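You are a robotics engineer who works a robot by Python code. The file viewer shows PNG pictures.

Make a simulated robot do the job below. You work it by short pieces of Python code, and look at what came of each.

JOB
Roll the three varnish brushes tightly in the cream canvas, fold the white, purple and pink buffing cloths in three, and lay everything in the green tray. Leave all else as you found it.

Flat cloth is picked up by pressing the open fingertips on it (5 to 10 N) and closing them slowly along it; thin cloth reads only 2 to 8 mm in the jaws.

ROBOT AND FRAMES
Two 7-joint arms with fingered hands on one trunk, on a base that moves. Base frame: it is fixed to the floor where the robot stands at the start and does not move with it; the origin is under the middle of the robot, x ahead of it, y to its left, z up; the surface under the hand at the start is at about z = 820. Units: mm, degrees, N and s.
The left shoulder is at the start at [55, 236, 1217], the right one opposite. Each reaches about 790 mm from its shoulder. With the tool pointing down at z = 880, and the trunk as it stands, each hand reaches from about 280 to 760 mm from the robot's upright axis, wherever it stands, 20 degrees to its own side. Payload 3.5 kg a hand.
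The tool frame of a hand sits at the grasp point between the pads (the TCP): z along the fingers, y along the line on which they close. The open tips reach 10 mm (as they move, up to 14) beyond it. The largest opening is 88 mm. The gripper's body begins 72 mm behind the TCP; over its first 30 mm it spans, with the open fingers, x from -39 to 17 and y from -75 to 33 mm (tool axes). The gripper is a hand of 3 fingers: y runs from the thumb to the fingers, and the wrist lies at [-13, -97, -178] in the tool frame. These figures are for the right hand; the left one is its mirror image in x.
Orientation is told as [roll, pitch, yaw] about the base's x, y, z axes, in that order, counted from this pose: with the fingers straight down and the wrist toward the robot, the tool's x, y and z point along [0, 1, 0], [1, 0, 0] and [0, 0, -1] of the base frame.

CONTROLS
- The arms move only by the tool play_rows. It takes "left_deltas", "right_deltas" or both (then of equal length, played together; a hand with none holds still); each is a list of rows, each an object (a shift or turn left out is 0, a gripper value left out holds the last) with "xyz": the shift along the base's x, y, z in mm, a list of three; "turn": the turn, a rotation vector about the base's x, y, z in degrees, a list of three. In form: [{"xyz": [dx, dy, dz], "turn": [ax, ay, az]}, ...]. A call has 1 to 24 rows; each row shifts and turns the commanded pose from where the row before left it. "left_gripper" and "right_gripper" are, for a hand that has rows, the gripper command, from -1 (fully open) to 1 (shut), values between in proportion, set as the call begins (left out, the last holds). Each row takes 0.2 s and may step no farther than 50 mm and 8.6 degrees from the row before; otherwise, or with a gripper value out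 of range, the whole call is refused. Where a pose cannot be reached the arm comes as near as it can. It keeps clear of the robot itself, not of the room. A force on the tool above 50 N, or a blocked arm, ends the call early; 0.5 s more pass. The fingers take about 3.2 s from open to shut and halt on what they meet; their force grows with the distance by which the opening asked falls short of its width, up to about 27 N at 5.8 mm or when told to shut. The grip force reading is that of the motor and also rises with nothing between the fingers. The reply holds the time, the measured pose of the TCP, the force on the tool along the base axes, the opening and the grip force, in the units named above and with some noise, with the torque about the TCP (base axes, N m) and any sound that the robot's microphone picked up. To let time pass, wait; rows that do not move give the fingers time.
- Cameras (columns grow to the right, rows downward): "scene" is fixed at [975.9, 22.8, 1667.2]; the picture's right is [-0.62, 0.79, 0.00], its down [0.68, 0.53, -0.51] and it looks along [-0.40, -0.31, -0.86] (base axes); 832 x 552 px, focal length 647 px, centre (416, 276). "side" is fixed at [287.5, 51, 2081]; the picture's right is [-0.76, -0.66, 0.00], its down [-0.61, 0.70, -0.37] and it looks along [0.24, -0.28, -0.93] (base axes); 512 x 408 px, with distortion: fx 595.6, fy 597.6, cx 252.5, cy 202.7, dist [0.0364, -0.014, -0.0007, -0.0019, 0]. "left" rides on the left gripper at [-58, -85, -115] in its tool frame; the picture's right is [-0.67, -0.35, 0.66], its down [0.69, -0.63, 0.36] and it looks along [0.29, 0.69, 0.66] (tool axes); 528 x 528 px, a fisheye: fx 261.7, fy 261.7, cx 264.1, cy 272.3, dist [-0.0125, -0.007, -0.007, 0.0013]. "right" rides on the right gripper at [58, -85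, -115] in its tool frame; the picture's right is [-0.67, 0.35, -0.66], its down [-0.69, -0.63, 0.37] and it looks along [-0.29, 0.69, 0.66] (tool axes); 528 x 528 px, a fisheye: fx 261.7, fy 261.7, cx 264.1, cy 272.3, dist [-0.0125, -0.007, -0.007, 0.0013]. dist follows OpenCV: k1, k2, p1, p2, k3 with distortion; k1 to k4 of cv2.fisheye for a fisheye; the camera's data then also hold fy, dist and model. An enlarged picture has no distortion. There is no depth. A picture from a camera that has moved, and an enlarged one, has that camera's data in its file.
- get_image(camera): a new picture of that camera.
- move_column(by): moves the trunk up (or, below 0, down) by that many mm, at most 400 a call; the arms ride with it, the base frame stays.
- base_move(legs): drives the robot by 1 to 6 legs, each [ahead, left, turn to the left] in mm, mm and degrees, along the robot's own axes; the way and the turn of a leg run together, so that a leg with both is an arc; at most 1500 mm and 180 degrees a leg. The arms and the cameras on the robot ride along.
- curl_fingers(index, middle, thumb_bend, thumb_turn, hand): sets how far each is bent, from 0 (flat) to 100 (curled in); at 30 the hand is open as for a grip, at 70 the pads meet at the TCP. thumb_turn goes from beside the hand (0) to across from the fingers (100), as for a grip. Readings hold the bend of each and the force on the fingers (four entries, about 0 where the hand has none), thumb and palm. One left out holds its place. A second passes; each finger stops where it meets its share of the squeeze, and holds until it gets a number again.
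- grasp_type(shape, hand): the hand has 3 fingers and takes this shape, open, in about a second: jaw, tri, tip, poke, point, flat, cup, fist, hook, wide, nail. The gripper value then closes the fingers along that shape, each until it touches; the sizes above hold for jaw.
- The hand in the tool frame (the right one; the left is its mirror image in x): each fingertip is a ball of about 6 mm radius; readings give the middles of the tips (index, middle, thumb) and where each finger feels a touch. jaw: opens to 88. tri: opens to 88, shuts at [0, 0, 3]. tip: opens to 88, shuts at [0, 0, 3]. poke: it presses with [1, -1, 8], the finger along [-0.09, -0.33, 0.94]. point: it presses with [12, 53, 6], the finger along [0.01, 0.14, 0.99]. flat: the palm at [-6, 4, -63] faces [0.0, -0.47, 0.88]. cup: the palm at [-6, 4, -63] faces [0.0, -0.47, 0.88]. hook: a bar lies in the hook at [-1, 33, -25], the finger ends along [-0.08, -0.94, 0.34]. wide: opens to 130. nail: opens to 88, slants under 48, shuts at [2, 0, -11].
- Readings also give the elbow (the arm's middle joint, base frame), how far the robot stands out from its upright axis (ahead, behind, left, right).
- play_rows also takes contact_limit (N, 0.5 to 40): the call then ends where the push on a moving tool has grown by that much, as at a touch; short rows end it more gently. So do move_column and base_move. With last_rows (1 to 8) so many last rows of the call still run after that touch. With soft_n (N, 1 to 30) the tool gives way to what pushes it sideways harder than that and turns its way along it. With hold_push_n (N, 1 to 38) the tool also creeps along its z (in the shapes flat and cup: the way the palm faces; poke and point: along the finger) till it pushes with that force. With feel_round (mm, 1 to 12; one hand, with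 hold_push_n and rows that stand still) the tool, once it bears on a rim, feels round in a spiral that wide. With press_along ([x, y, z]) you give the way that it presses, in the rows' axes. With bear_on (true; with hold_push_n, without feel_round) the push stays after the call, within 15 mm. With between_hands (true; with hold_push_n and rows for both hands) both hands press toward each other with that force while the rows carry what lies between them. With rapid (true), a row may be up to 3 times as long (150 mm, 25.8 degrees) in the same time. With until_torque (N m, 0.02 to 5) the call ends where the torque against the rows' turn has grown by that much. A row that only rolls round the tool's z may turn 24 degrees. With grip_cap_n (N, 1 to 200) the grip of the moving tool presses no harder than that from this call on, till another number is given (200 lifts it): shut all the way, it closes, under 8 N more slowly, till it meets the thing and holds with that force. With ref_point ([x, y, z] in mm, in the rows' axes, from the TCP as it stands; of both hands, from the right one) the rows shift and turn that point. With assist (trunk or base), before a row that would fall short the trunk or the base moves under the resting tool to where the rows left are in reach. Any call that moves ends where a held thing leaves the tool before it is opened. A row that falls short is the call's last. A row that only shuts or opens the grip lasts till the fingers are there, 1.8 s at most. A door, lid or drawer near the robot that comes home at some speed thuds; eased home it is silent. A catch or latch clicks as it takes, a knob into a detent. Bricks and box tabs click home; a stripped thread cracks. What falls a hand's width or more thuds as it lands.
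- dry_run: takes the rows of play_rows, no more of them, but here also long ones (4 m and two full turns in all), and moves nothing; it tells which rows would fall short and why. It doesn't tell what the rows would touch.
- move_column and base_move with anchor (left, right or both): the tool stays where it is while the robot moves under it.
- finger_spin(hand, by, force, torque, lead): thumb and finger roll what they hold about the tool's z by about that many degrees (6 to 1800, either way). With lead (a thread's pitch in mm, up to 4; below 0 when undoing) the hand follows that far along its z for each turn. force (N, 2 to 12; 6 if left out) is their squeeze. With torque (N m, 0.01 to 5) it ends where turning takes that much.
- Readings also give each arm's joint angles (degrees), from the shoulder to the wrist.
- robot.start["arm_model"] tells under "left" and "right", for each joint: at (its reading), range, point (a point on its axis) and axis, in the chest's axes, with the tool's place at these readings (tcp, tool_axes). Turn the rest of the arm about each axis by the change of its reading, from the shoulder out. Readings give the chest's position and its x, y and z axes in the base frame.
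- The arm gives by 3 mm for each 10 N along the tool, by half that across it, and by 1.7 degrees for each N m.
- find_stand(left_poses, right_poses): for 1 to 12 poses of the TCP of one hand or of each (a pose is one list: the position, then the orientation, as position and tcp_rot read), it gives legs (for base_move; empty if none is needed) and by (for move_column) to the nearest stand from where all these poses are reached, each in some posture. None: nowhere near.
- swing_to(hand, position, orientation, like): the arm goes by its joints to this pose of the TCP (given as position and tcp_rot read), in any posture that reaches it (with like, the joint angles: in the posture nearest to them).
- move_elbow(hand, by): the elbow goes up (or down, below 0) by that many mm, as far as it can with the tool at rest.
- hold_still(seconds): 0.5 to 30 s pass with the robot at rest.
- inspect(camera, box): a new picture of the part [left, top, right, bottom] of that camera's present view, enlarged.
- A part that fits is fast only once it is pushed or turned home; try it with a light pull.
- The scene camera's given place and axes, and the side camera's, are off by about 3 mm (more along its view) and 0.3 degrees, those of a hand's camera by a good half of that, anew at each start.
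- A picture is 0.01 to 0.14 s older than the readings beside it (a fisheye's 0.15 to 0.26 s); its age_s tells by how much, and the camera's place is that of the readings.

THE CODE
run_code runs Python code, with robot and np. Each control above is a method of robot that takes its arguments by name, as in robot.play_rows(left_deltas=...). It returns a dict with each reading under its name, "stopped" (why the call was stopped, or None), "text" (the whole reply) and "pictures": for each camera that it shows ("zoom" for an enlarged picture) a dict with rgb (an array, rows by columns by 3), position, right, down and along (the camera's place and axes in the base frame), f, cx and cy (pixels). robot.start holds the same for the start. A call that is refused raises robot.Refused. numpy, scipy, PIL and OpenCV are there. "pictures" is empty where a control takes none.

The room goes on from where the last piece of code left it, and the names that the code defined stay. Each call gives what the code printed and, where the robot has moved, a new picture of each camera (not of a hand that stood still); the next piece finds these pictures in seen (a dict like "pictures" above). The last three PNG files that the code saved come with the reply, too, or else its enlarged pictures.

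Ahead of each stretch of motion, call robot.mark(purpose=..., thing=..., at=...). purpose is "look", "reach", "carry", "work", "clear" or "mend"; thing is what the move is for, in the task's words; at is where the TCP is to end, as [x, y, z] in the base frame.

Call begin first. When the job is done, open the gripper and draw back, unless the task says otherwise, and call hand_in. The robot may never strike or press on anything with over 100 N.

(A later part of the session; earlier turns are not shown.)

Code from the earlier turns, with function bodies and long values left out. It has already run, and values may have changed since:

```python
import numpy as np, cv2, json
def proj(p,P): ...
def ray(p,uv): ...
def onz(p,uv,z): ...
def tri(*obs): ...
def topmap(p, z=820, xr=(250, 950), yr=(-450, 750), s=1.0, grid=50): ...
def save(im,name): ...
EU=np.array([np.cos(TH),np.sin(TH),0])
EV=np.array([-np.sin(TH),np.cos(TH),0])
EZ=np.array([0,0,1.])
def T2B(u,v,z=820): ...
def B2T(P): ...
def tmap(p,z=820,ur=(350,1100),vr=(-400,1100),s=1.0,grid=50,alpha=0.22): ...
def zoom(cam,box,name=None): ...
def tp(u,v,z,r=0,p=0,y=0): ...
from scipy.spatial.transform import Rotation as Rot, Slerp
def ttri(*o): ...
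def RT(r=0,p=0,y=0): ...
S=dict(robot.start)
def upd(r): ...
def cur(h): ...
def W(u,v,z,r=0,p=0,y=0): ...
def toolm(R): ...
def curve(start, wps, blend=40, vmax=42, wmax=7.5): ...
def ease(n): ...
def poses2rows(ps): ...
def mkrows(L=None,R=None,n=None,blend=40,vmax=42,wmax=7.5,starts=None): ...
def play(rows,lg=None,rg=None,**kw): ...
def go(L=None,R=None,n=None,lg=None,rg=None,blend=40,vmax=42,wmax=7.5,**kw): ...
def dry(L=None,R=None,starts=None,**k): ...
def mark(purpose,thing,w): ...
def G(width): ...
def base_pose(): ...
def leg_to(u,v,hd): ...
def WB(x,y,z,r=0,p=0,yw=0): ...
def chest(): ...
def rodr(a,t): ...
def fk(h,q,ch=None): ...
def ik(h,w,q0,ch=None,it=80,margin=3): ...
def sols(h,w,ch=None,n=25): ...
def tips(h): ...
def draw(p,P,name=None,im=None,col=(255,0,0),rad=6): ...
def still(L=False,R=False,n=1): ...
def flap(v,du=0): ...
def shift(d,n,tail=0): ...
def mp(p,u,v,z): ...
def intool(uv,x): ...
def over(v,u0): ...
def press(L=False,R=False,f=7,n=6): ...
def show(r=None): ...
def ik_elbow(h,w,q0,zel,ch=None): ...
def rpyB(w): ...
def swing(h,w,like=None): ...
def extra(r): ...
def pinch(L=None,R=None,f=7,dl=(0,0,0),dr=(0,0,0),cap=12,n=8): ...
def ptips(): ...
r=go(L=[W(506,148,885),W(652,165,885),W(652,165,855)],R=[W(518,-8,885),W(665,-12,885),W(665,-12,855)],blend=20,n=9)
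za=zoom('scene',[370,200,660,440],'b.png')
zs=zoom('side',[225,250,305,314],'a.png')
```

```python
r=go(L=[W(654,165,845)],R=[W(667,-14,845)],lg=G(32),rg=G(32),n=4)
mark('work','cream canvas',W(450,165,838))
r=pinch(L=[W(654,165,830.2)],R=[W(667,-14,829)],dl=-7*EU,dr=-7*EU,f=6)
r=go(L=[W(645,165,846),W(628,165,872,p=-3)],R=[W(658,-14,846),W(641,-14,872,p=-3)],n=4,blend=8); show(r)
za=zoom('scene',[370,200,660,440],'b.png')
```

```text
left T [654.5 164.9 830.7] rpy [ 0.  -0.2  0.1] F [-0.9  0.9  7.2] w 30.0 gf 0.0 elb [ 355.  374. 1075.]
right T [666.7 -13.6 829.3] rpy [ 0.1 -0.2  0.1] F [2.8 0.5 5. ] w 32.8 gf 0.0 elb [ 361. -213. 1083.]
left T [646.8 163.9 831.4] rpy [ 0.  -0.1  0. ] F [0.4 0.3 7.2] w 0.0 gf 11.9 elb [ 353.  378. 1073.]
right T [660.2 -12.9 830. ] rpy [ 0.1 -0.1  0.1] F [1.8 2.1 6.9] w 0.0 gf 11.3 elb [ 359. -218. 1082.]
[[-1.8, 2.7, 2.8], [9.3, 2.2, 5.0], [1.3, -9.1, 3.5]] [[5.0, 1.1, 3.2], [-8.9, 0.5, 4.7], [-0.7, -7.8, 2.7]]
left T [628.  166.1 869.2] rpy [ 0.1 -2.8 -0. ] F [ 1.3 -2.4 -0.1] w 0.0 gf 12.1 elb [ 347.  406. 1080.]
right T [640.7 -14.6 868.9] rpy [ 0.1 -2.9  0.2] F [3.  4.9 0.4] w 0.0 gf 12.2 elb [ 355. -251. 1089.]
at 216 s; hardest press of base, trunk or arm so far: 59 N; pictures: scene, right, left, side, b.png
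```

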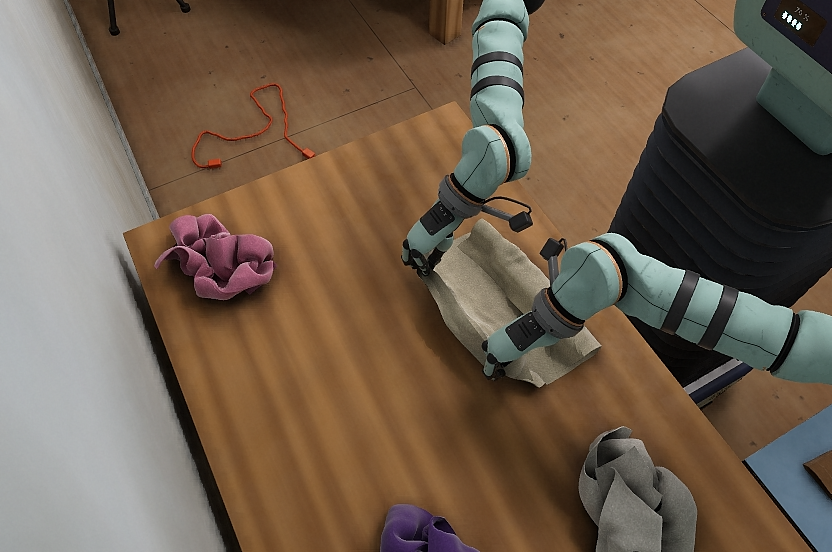

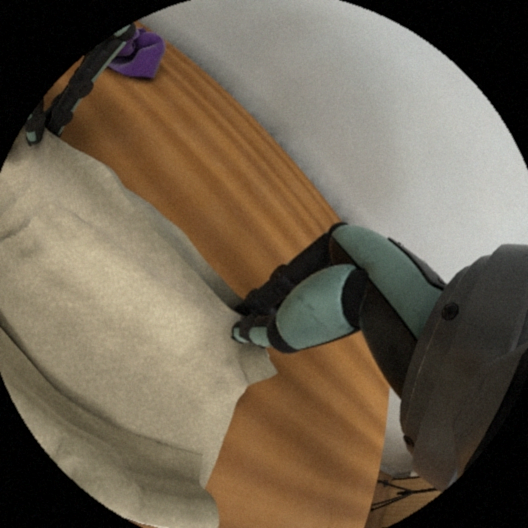

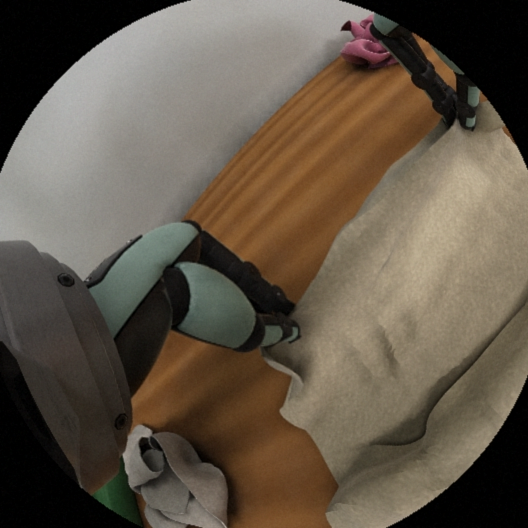

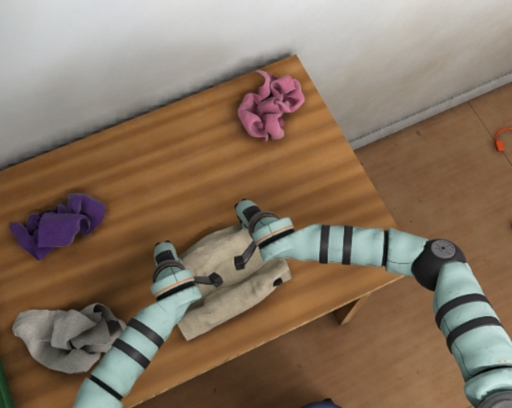

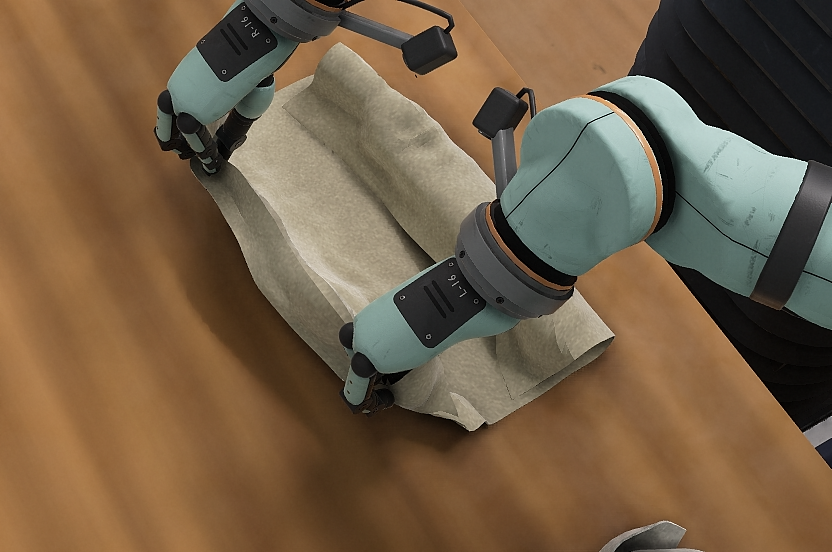

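```python
Lp=[W(590,162,915,p=-5),W(530,156,935,p=-5),W(470,149,905,p=-5),W(440,145,862,p=-5),W(433,144,838,p=-5)]
Rp=[W(603,-18,915,p=-5),W(543,-24,935,p=-5),W(483,-31,905,p=-5),W(453,-35,862,p=-5),W(446,-36,838,p=-5)]
t=dry(L=Lp,R=Rp)
if 'every row' in t:
    r=go(L=Lp,R=Rp,n=16,blend=22); show(r)
    za=zoom('scene',[450,170,690,390],'b.png'); zs=zoom('side',[150,240,330,384])
    save(np.vstack([tmap(p,z=840,ur=(410,560),vr=(-90,240),s=3,grid=10,alpha=0.12) for p in (zs,za)]),'c.png')
```

```text
every row is in reach
left fingertips at the last pose, as now bent (base frame): [[455.0, -46.0, 835.0], [461.0, -32.0, 834.0], [447.0, -36.0, 833.0]]
right fingertips at the last pose, as now bent (base frame): [[398.0, -207.0, 835.0], [391.0, -220.0, 835.0], [388.0, -208.0, 834.0]]
left T [433.1 144.  838.4] rpy [-0.1 -5.1  0.1] F [-0.  -1.2  0.1] w 0.0 gf 12.4 elb [ 289.  442. 1024.]
right T [445.4 -36.2 837.8] rpy [-0.5 -4.9 -0.1] F [2.6 4.4 0.1] w 0.0 gf 12.3 elb [ 285. -328. 1046.]
at 220 s; hardest press of base, trunk or arm so far: 59 N; pictures: scene, right, left, side, b.png, c.png
```

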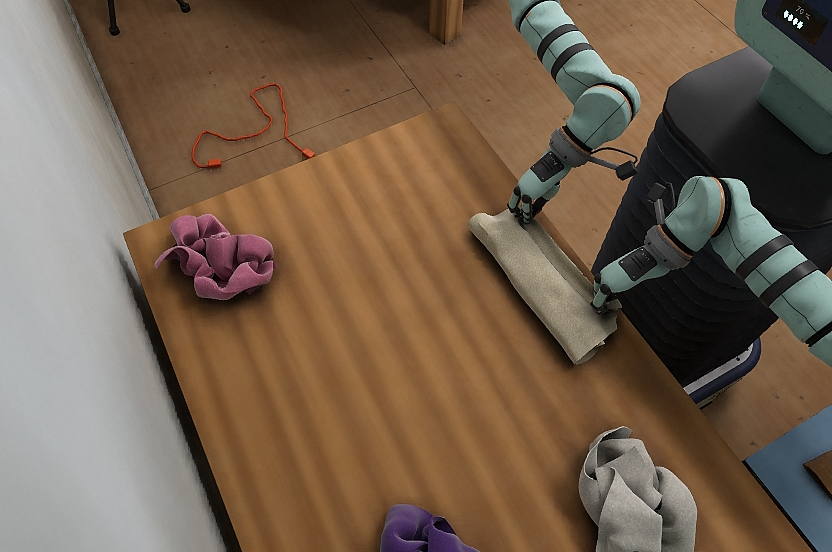

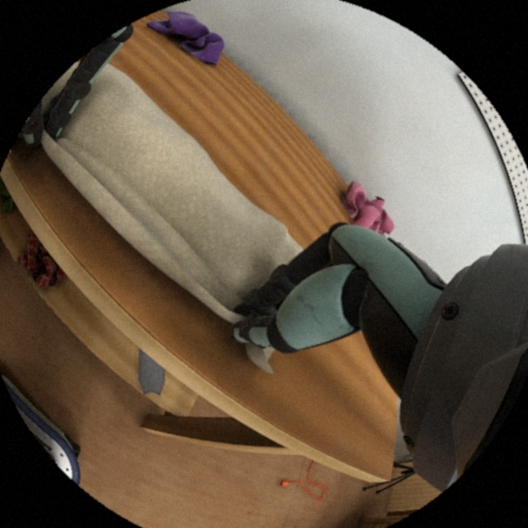

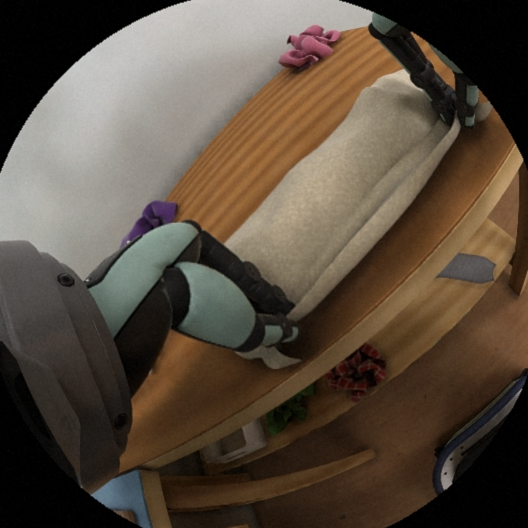

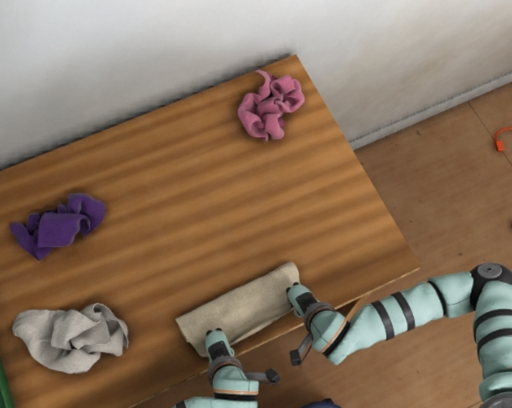

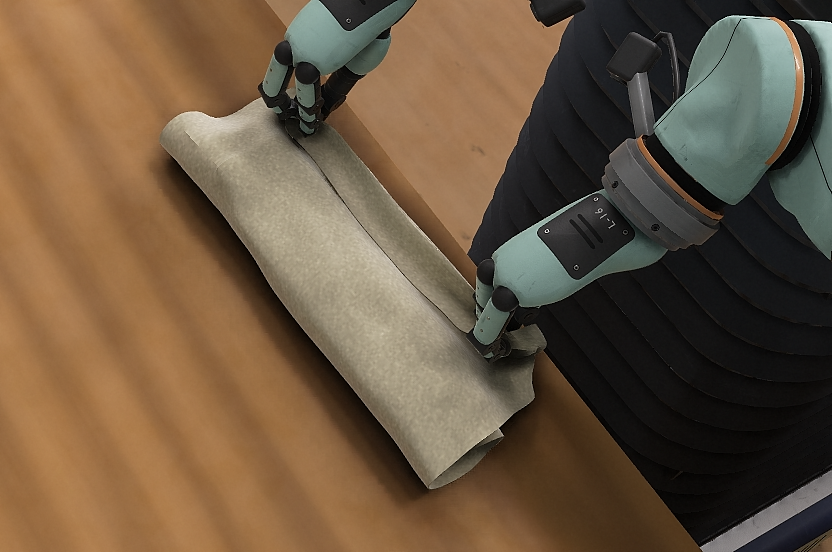

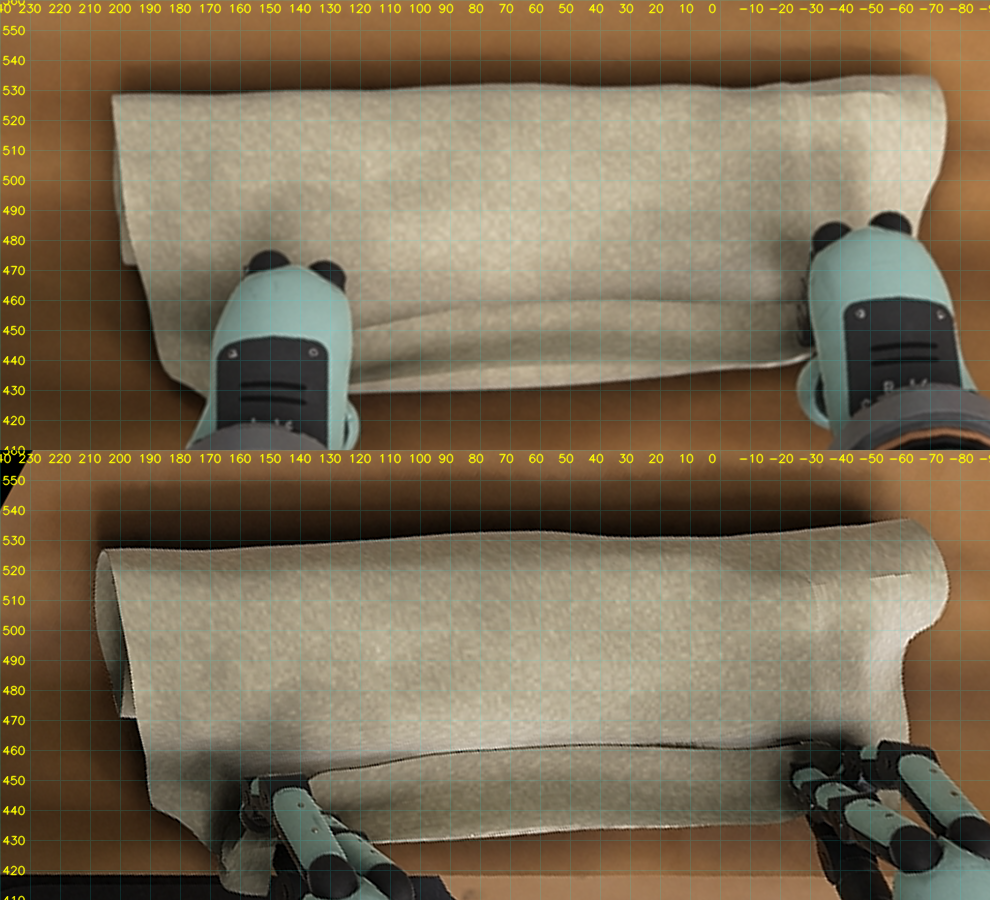

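```python
r=go(L=[W(429,144,833,p=-5)],R=[W(442,-36,833,p=-5)],n=2)
r=play({'left_deltas':shift(-4*EU+2*EZ,2,2),'right_deltas':shift(-4*EU+2*EZ,2,2)},lg=G(20),rg=G(20))
mark('reach','cream canvas',W(495,122,838))
r=go(L=[W(422,144,860,p=-4),W(440,140,890,r=-5,p=-4),W(492,122,885,r=-14,p=-4)],R=[W(435,-36,860,p=-4),W(450,-25,890,r=5,p=-4),W(498,14,885,r=14,p=-4)],lg=G(70),rg=G(70),n=11,blend=15); show(r)
za=zoom('scene',[450,170,690,390],'b.png'); zs=zoom('side',[150,240,330,384])
save(np.vstack([tmap(p,z=838,ur=(390,560),vr=(-90,240),s=3,grid=10,alpha=0.12) for p in (zs,za)]),'c.png')
```

```text
left T [492.4 122.5 884.5] rpy [-13.8  -3.8  -0.3] F [-0.3  1.1 -1.2] w 69.3 gf 0.2 elb [ 304.  454. 1051.]
right T [497.4  13.9 884.7] rpy [14.2 -4.2 -0.3] F [ 2.5 -0.9 -1.3] w 69.7 gf 0.1 elb [ 305. -317. 1061.]
at 224 s; hardest press of base, trunk or arm so far: 59 N; pictures: scene, right, left, side, b.png, c.png
```

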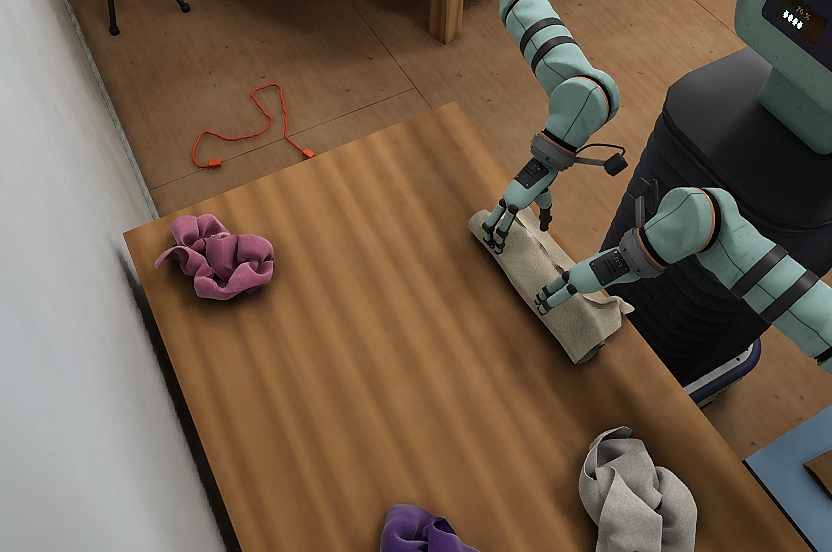

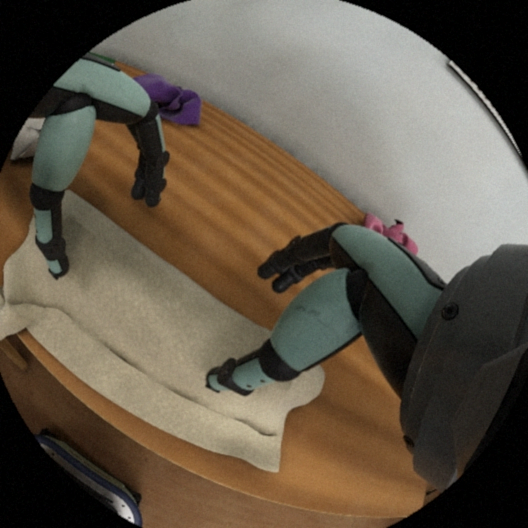

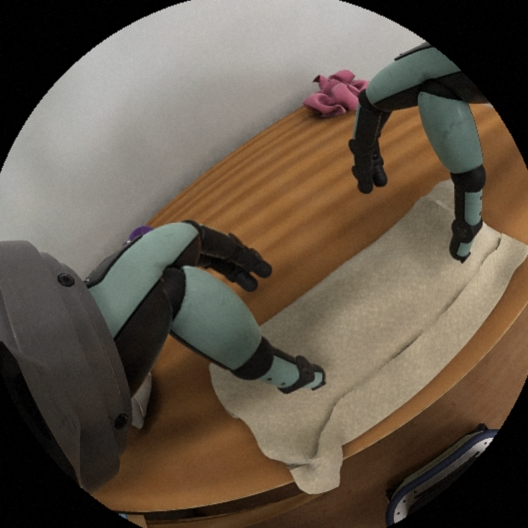

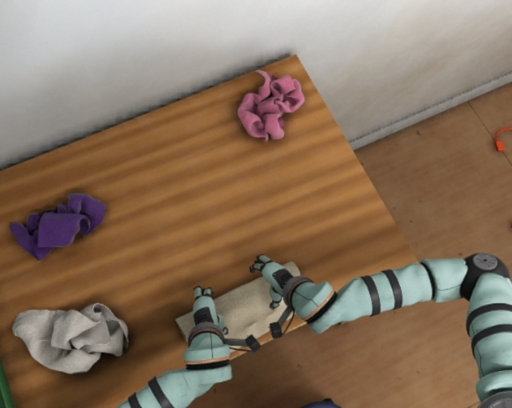

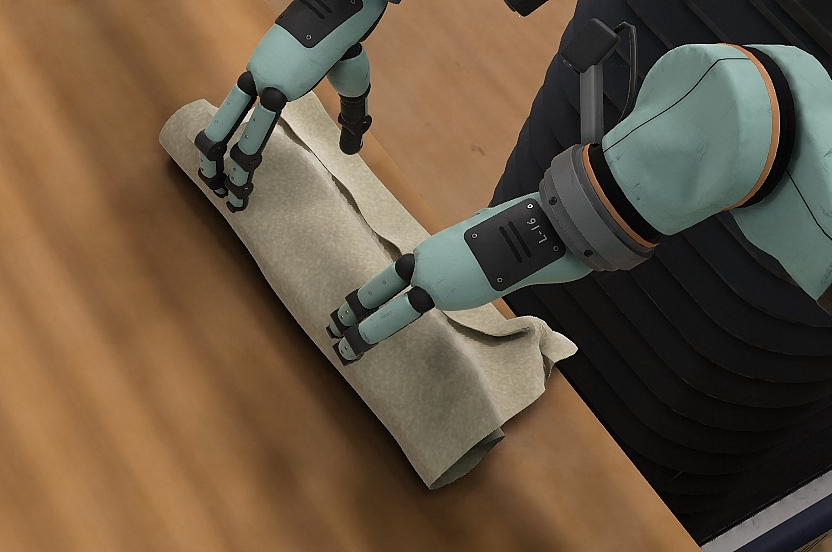

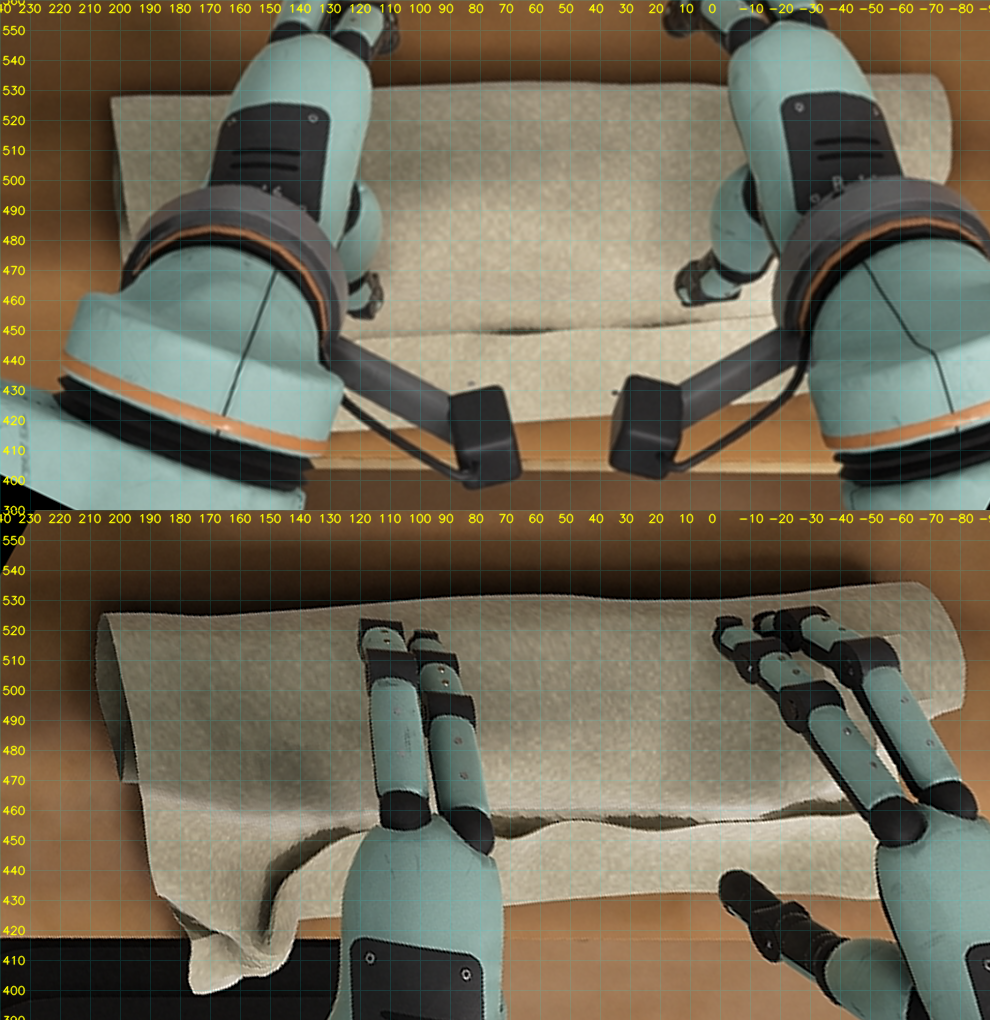

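```python
r=go(L=[W(495,122,838,r=-14,p=-4)],R=[W(500,14,837.5,r=14,p=-4)],n=5); show(r)
r=play(still(True,True,12),lg=1,rg=1,grip_cap_n=7); show(r); ptips()
za=zoom('scene',[450,170,690,390],'b.png'); zc=zoom('left',[180,170,460,450],'a.png')
```

```text
left T [493.9 121.9 838. ] rpy [-14.   -4.2   0.2] F [1.3 0.7 0.3] w 69.3 gf 0.0 elb [ 293.  448. 1032.]
right T [499.9  13.7 837.3] rpy [14.2 -4.1  0.1] F [ 0.1 -0.6 -1.1] w 69.7 gf 0.1 elb [ 296. -311. 1043.]
left T [494.4 121.8 838.8] rpy [-14.   -4.2   0.1] F [0.2 0.4 1.5] w 31.5 gf 6.9 elb [ 293.  448. 1032.]
right T [499.9  13.8 838.3] rpy [14.2 -4.1  0.2] F [ 0.9 -0.1  1. ] w 33.0 gf 6.8 elb [ 296. -311. 1043.]
left [[513.2, 116.4, 837.4], [513.1, 129.6, 836.0], [465.8, 122.6, 833.8]]
right [[514.1, 19.3, 836.3], [515.3, 6.2, 833.5], [465.8, 14.7, 833.1]]
at 231 s; hardest press of base, trunk or arm so far: 59 N; pictures: scene, right, left, side, b.png, a.png
```

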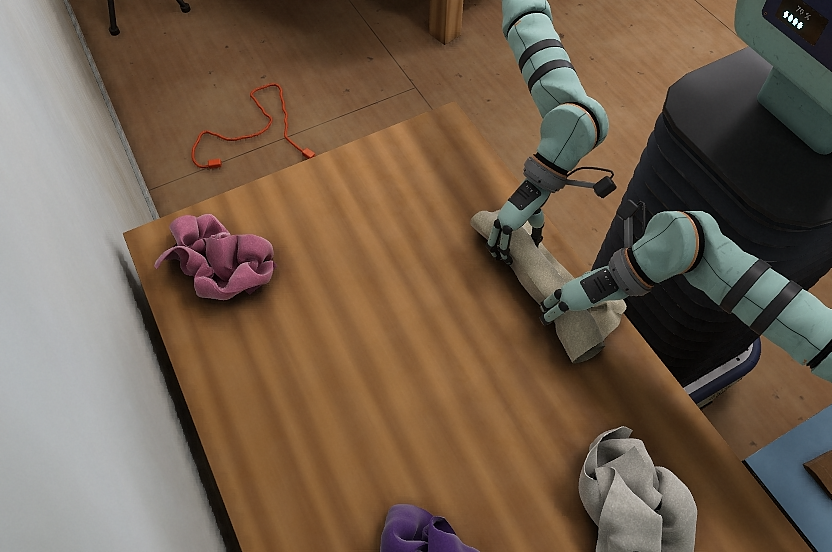

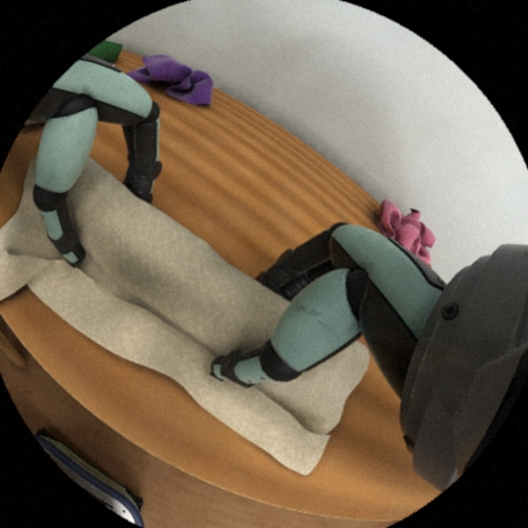

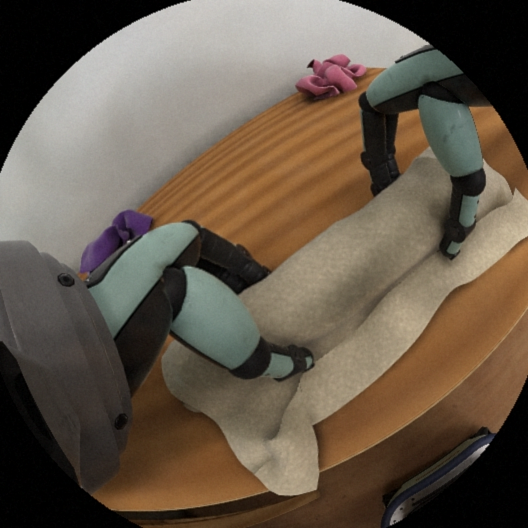

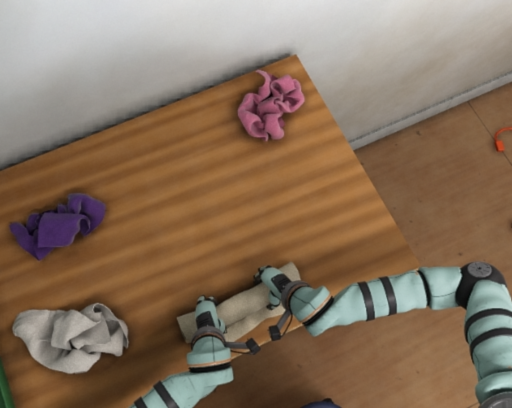

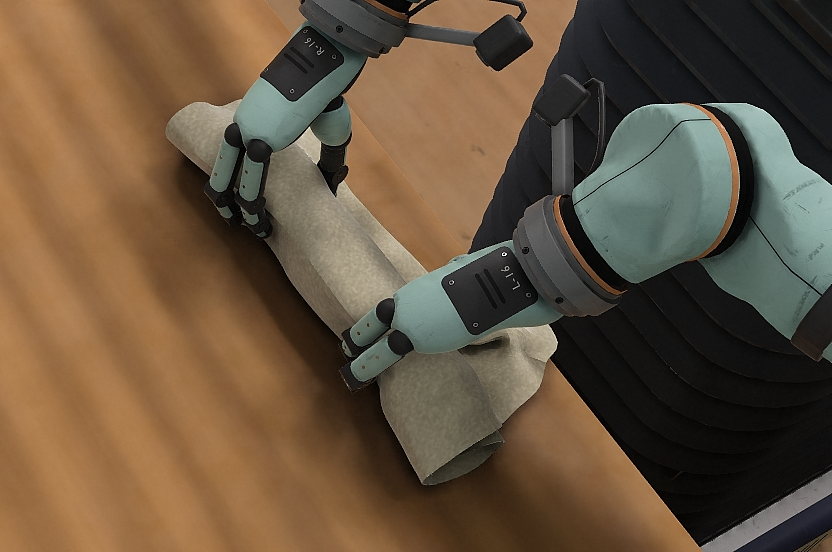

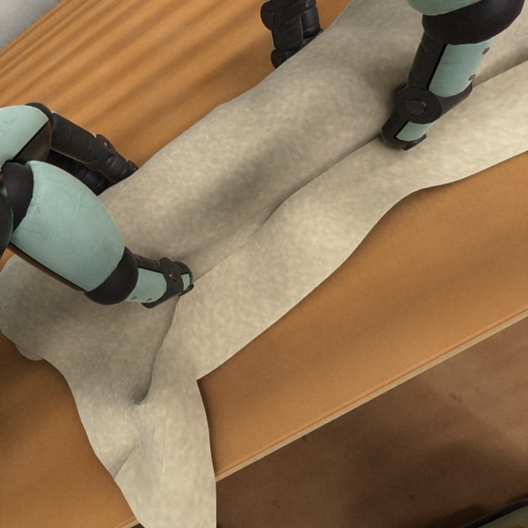

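```python
mark('work','cream canvas',W(520,122,840))
r=go(L=[W(500,122,858,r=-14,p=-4),W(525,122,875,r=-14,p=-4)],R=[W(505,14,857.5,r=14,p=-4),W(530,14,874.5,r=14,p=-4)],n=7,blend=8); show(r); ptips()
za=zoom('scene',[430,170,670,390],'b.png')
if not r['stopped'] and min(S['left_width'],S['right_width'])>25:
    r=go(L=[W(580,122,915,r=-14,p=-4)],R=[W(585,14,914.5,r=14,p=-4)],n=7); show(r); ptips()
    za=zoom('scene',[390,170,630,390],'c.png'); zc=zoom('left',[170,170,470,470],'a.png')
```

```text
left T [525.9 121.9 874.4] rpy [-14.   -4.2   0.2] F [-0.8  1.9  0.1] w 30.2 gf 6.5 elb [ 314.  445. 1056.]
right T [530.6  14.1 874. ] rpy [13.9 -3.9  0.2] F [ 4.   0.9 -3.6] w 33.0 gf 6.8 elb [ 316. -308. 1068.]
left [[544.3, 114.3, 873.5], [545.6, 131.2, 870.9], [497.2, 122.7, 869.4]]
right [[544.8, 19.7, 871.9], [546.2, 5.4, 869.0], [496.5, 15.0, 868.9]]
left T [579.3 121.7 914.4] rpy [-14.   -4.   -0.4] F [-0.6  1.2  0.6] w 30.2 gf 7.0 elb [ 338.  434. 1086.]
right T [584.6  13.9 914.6] rpy [13.9 -3.8 -0.3] F [ 3.   0.8 -0.8] w 33.0 gf 7.3 elb [ 339. -295. 1096.]
left [[597.7, 113.9, 913.5], [599.2, 130.8, 910.8], [550.5, 120.9, 908.9]]
right [[598.8, 19.3, 912.5], [600.0, 5.0, 909.5], [550.4, 15.1, 909.6]]
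at 235 s; hardest press of base, trunk or arm so far: 59 N; pictures: scene, right, left, side, b.png, c.png, a.png
```

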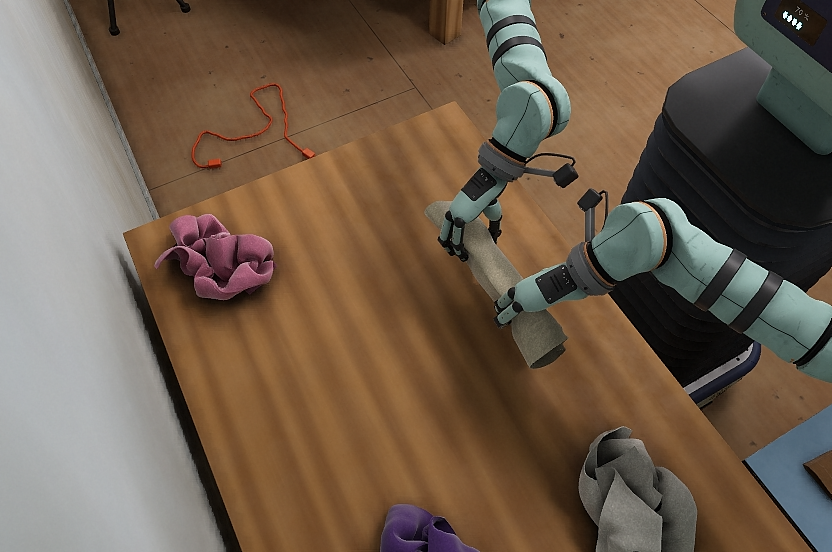

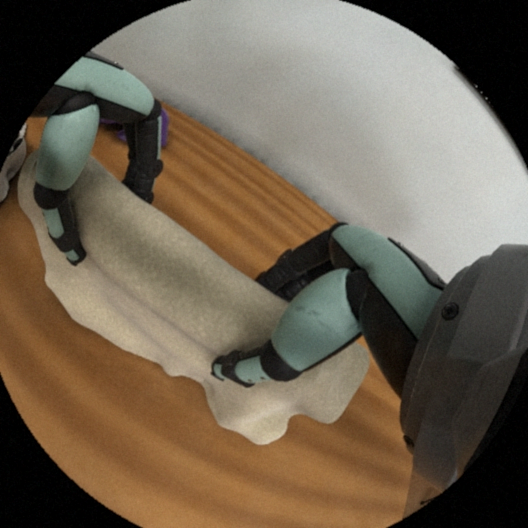

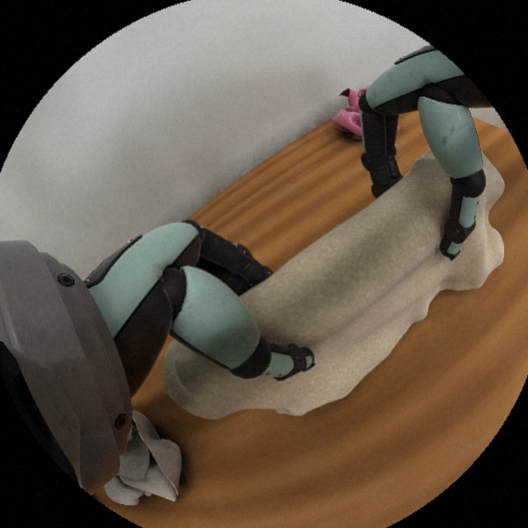

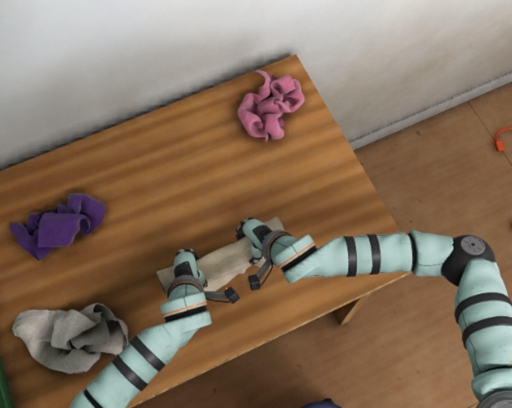

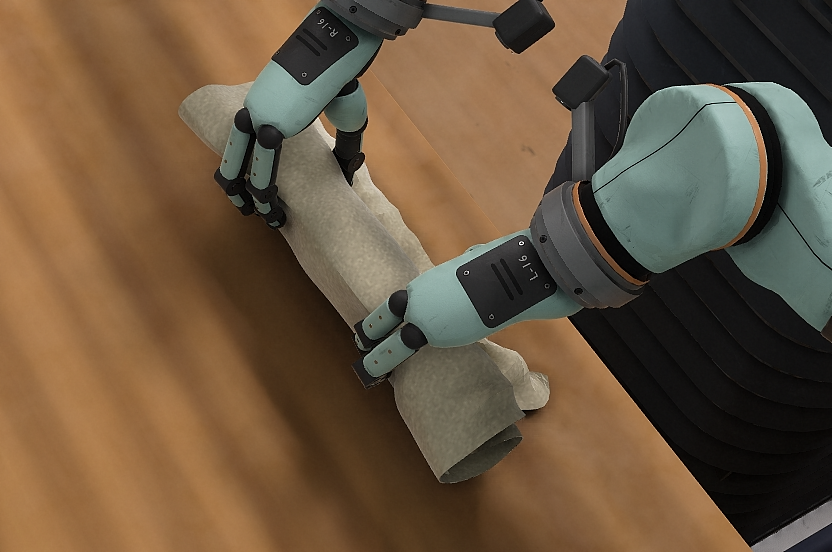

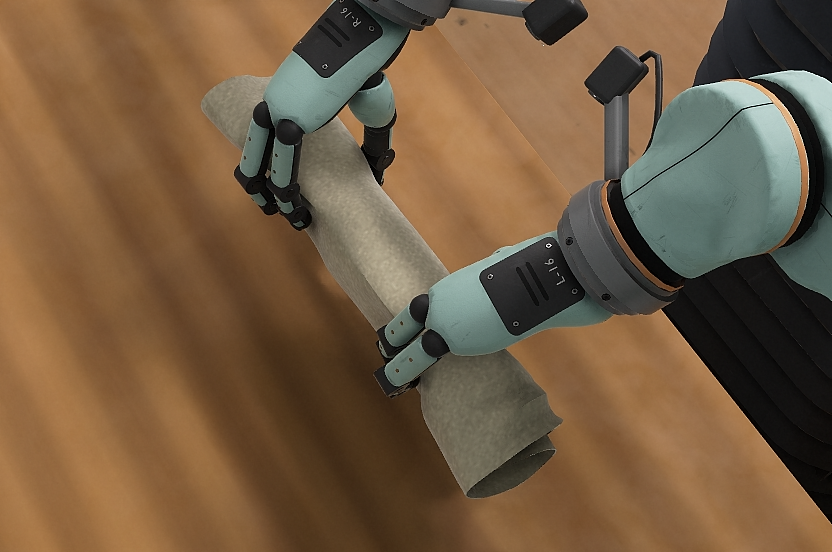

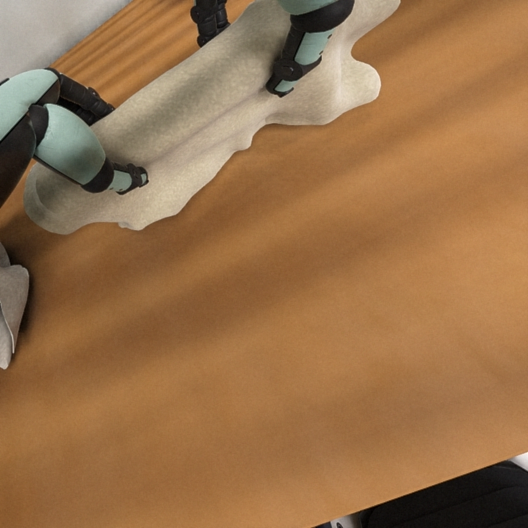

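```python
print(cur('left'), cur('right'))
ps={}
for c in ('scene','side','left','right'):
    r=robot.get_image(camera=c)
    ps[c]=r['pictures'][c]
from PIL import Image
im=Image.new('RGB',(1056,528))
im.paste(Image.fromarray(ps['left']['rgb']),(0,0)); im.paste(Image.fromarray(ps['right']['rgb']),(528,0))
im.save('hands.png')
Image.fromarray(ps['scene']['rgb']).save('scene.png')
Image.fromarray(ps['side']['rgb']).save('side.png')
print(r['text'])
```

```text
(array([ 580. , -118.4,  914.4]), Rotation.from_matrix(array([[ 0.91273087,  0.40699879,  0.03569794],
                            [-0.40256228,  0.88097138,  0.2486625 ],
                            [ 0.06975647, -0.24133259,  0.96793213]]))) (array([ 542. , -219.4,  914.6]), Rotation.from_matrix(array([[ 0.91364948,  0.37559921, -0.1554666 ],
                            [-0.40106408,  0.89524812, -0.19410926],
                            [ 0.0662739 ,  0.23969989,  0.96858233]])))
taken
at 235 s; hardest press of base, trunk or arm so far: 59 N; pictures: hands.png, scene.png, side.png
```

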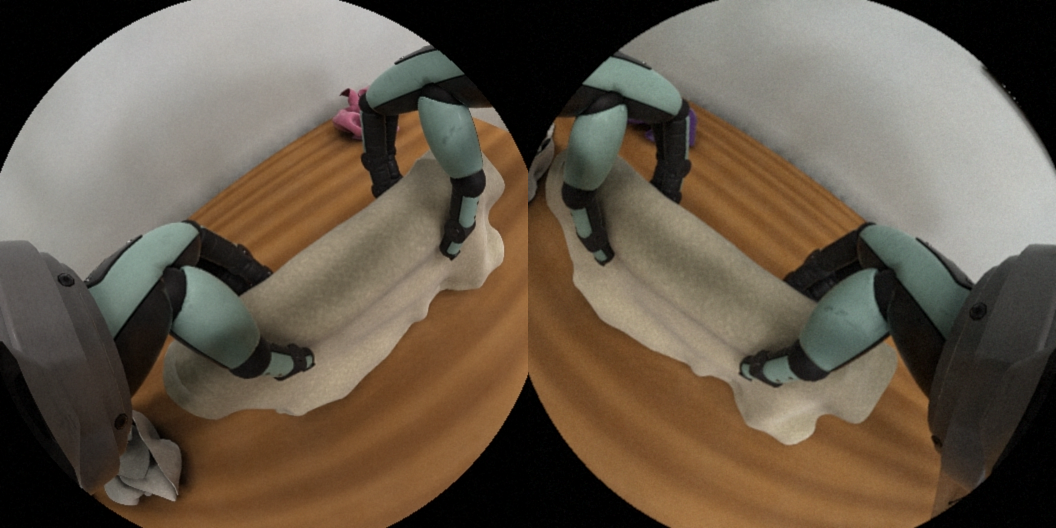

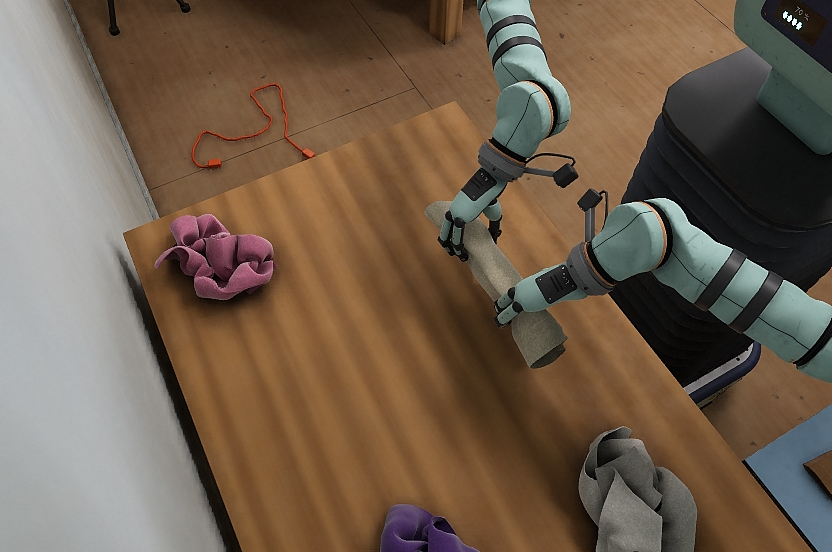

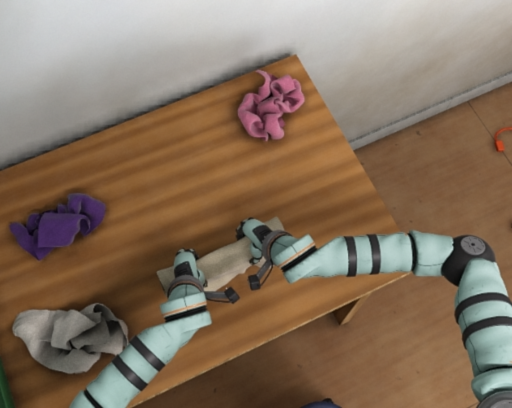

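```python
def LR(u,z,p): return W(u-2.6,121.7,z,-14,p,0), W(u+2.6,13.9,z,14,p,0)
wp=[LR(566,896,-4),LR(525,862,-4),LR(495,846,-4)]
L=[w[0] for w in wp]; R=[w[1] for w in wp]
t=dry(L,R)
if 'every row' in t:
    mark('work','cream canvas',L[-1])
    r=go(L=L,R=R,n=10); show(r); ptips()
```

```text
every row is in reach
left fingertips at the last pose, as now bent (base frame): [[515.0, -97.0, 845.0], [522.0, -83.0, 842.0], [474.0, -73.0, 841.0]]
right fingertips at the last pose, as now bent (base frame): [[478.0, -185.0, 844.0], [473.0, -199.0, 840.0], [431.0, -171.0, 840.0]]
left T [492.1 122.1 846.2] rpy [-13.9  -4.    0.2] F [ 0.1 -0.3  0.8] w 30.2 gf 7.3 elb [ 293.  449. 1033.]
right T [497.4  14.2 846.1] rpy [14.  -4.4  0.1] F [ 0.6 -1.6 -1.9] w 33.0 gf 7.3 elb [ 297. -313. 1046.]
left [[509.2, 115.4, 845.6], [511.9, 131.4, 842.6], [463.3, 121.0, 840.7]]
right [[511.6, 19.7, 844.1], [512.9, 5.4, 841.2], [463.3, 15.1, 840.7]]
at 238 s; hardest press of base, trunk or arm so far: 59 N; pictures: scene, right, left, side
```

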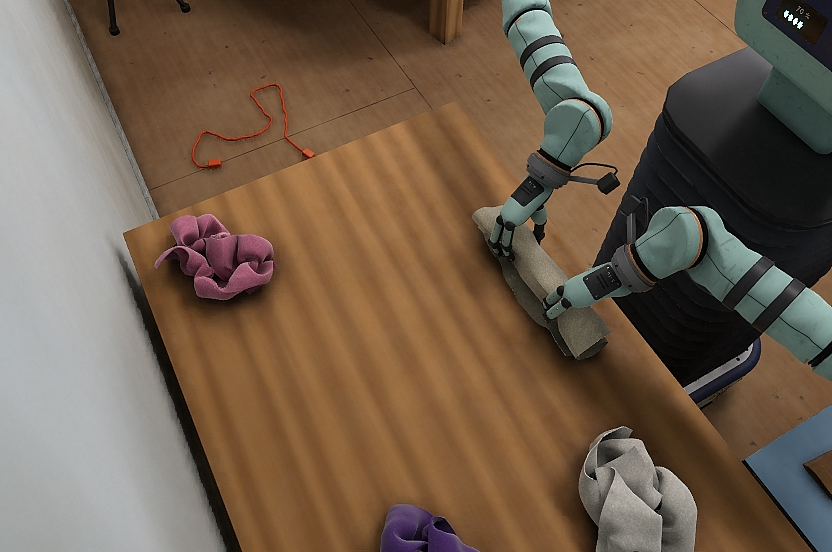

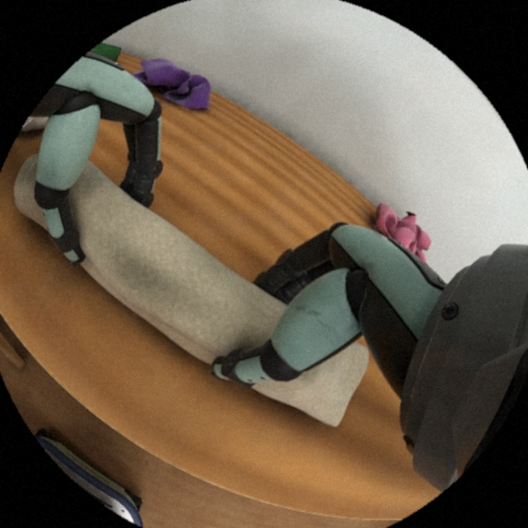

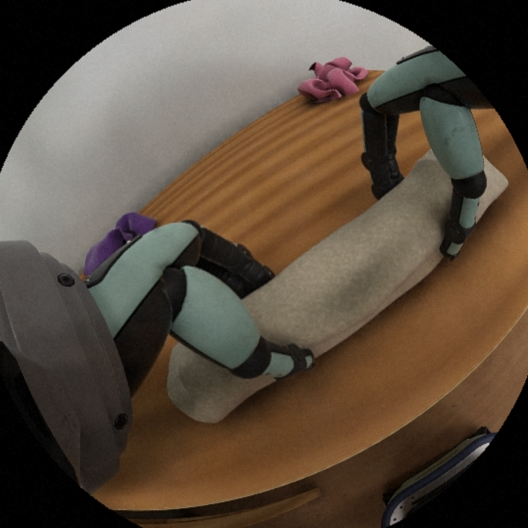

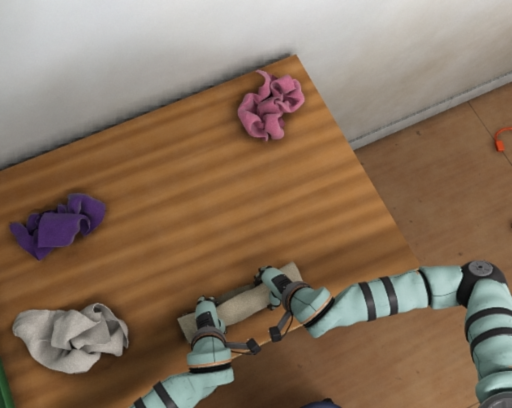

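```python
z1=zoom('scene',(450,190,640,380),'z1.png')
z2=zoom('side',(160,240,320,360),'z2.png')
save(tmap(z1,z=824,ur=(420,600),vr=(-110,240),s=3,grid=20),'m.png')
```

```text
at 238 s; hardest press of base, trunk or arm so far: 59 N; pictures: z1.png, z2.png, m.png
```

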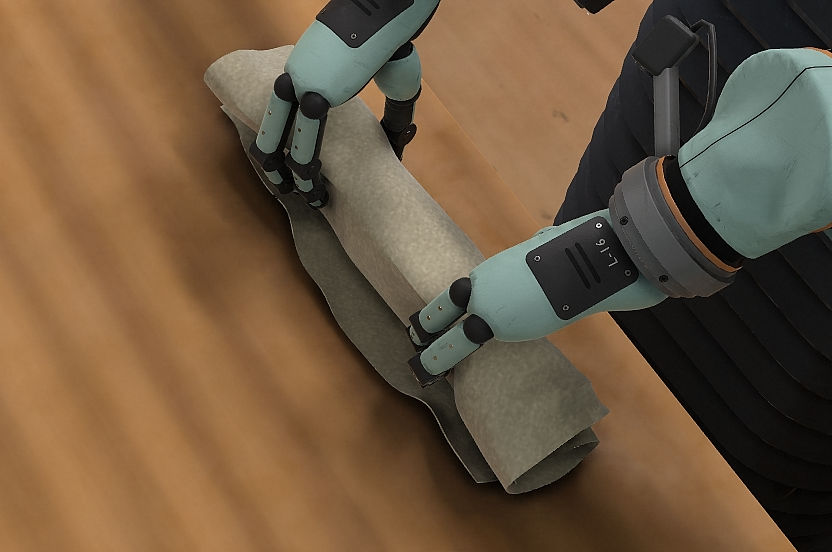

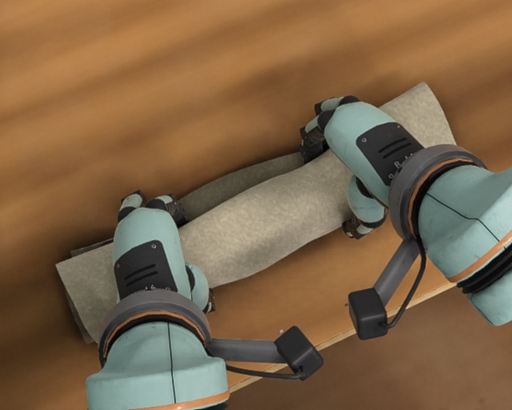

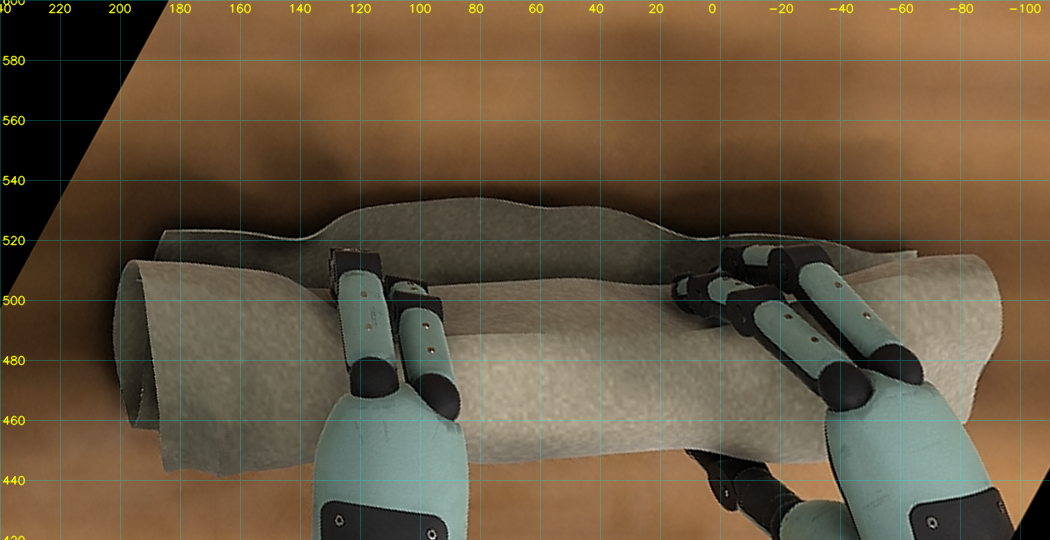

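```python
def rollw(w,cu,cz,dth,du=0,dz=0,dv=0):
    p,R=w; Q=Rot.from_rotvec(np.radians(dth)*EV); t=B2T(p); c=T2B(cu,t[1],cz)
    return c+Q.apply(p-c)+du*EU+dz*EZ+dv*EV, Q*R
def tipsat(h,w):
    p,R=cur(h); return np.array([B2T(w[0]+w[1].apply(R.inv().apply(t-p))) for t in np.array(tips(h))]).round(1)
L=[rollw(cur('left'),487.5,847,a,a*0.18,d) for a,d in((18,2.5),(36,6),(54,9))]
R=[rollw(cur('right'),487.5,847,a,a*0.18,d) for a,d in((18,2.5),(36,6),(54,9))]
for l,r_ in zip(L,R): print(B2T(l[0]).round(1),tipsat('left',l).tolist(),B2T(r_[0]).round(1),tipsat('right',r_).tolist())
t=dry(L,R)
```

```text
[494.9 122.1 847.3] [[510.9, 115.4, 841.4], [512.5, 131.4, 837.8], [465.8, 121.0, 851.0]] [499.8  14.2 845.6] [[512.7, 19.7, 839.3], [513.1, 5.4, 836.1], [465.8, 15.1, 851.0]]
[497.2 122.1 849.7] [[510.7, 115.4, 839.1], [511.1, 131.4, 835.1], [470.7, 121.0, 862.1]] [501.4  14.2 846.5] [[511.7, 19.7, 836.5], [511.1, 5.4, 833.3], [470.7, 15.1, 862.2]]
[499.3 122.1 851.8] [[508.8, 115.4, 837.6], [508.0, 131.4, 833.7], [477.9, 121.0, 871.9]] [502.3  14.2 847.5] [[509.0, 19.7, 834.9], [507.4, 5.4, 832.0], [477.9, 15.1, 871.9]]
every row is in reach
left fingertips at the last pose, as now bent (base frame): [[513.0, -96.0, 837.0], [518.0, -81.0, 834.0], [488.0, -79.0, 872.0]]
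right fingertips at the last pose, as now bent (base frame): [[476.0, -184.0, 835.0], [468.0, -197.0, 832.0], [445.0, -176.0, 872.0]]
at 238 s; hardest press of base, trunk or arm so far: 59 N; pictures: scene, side
```

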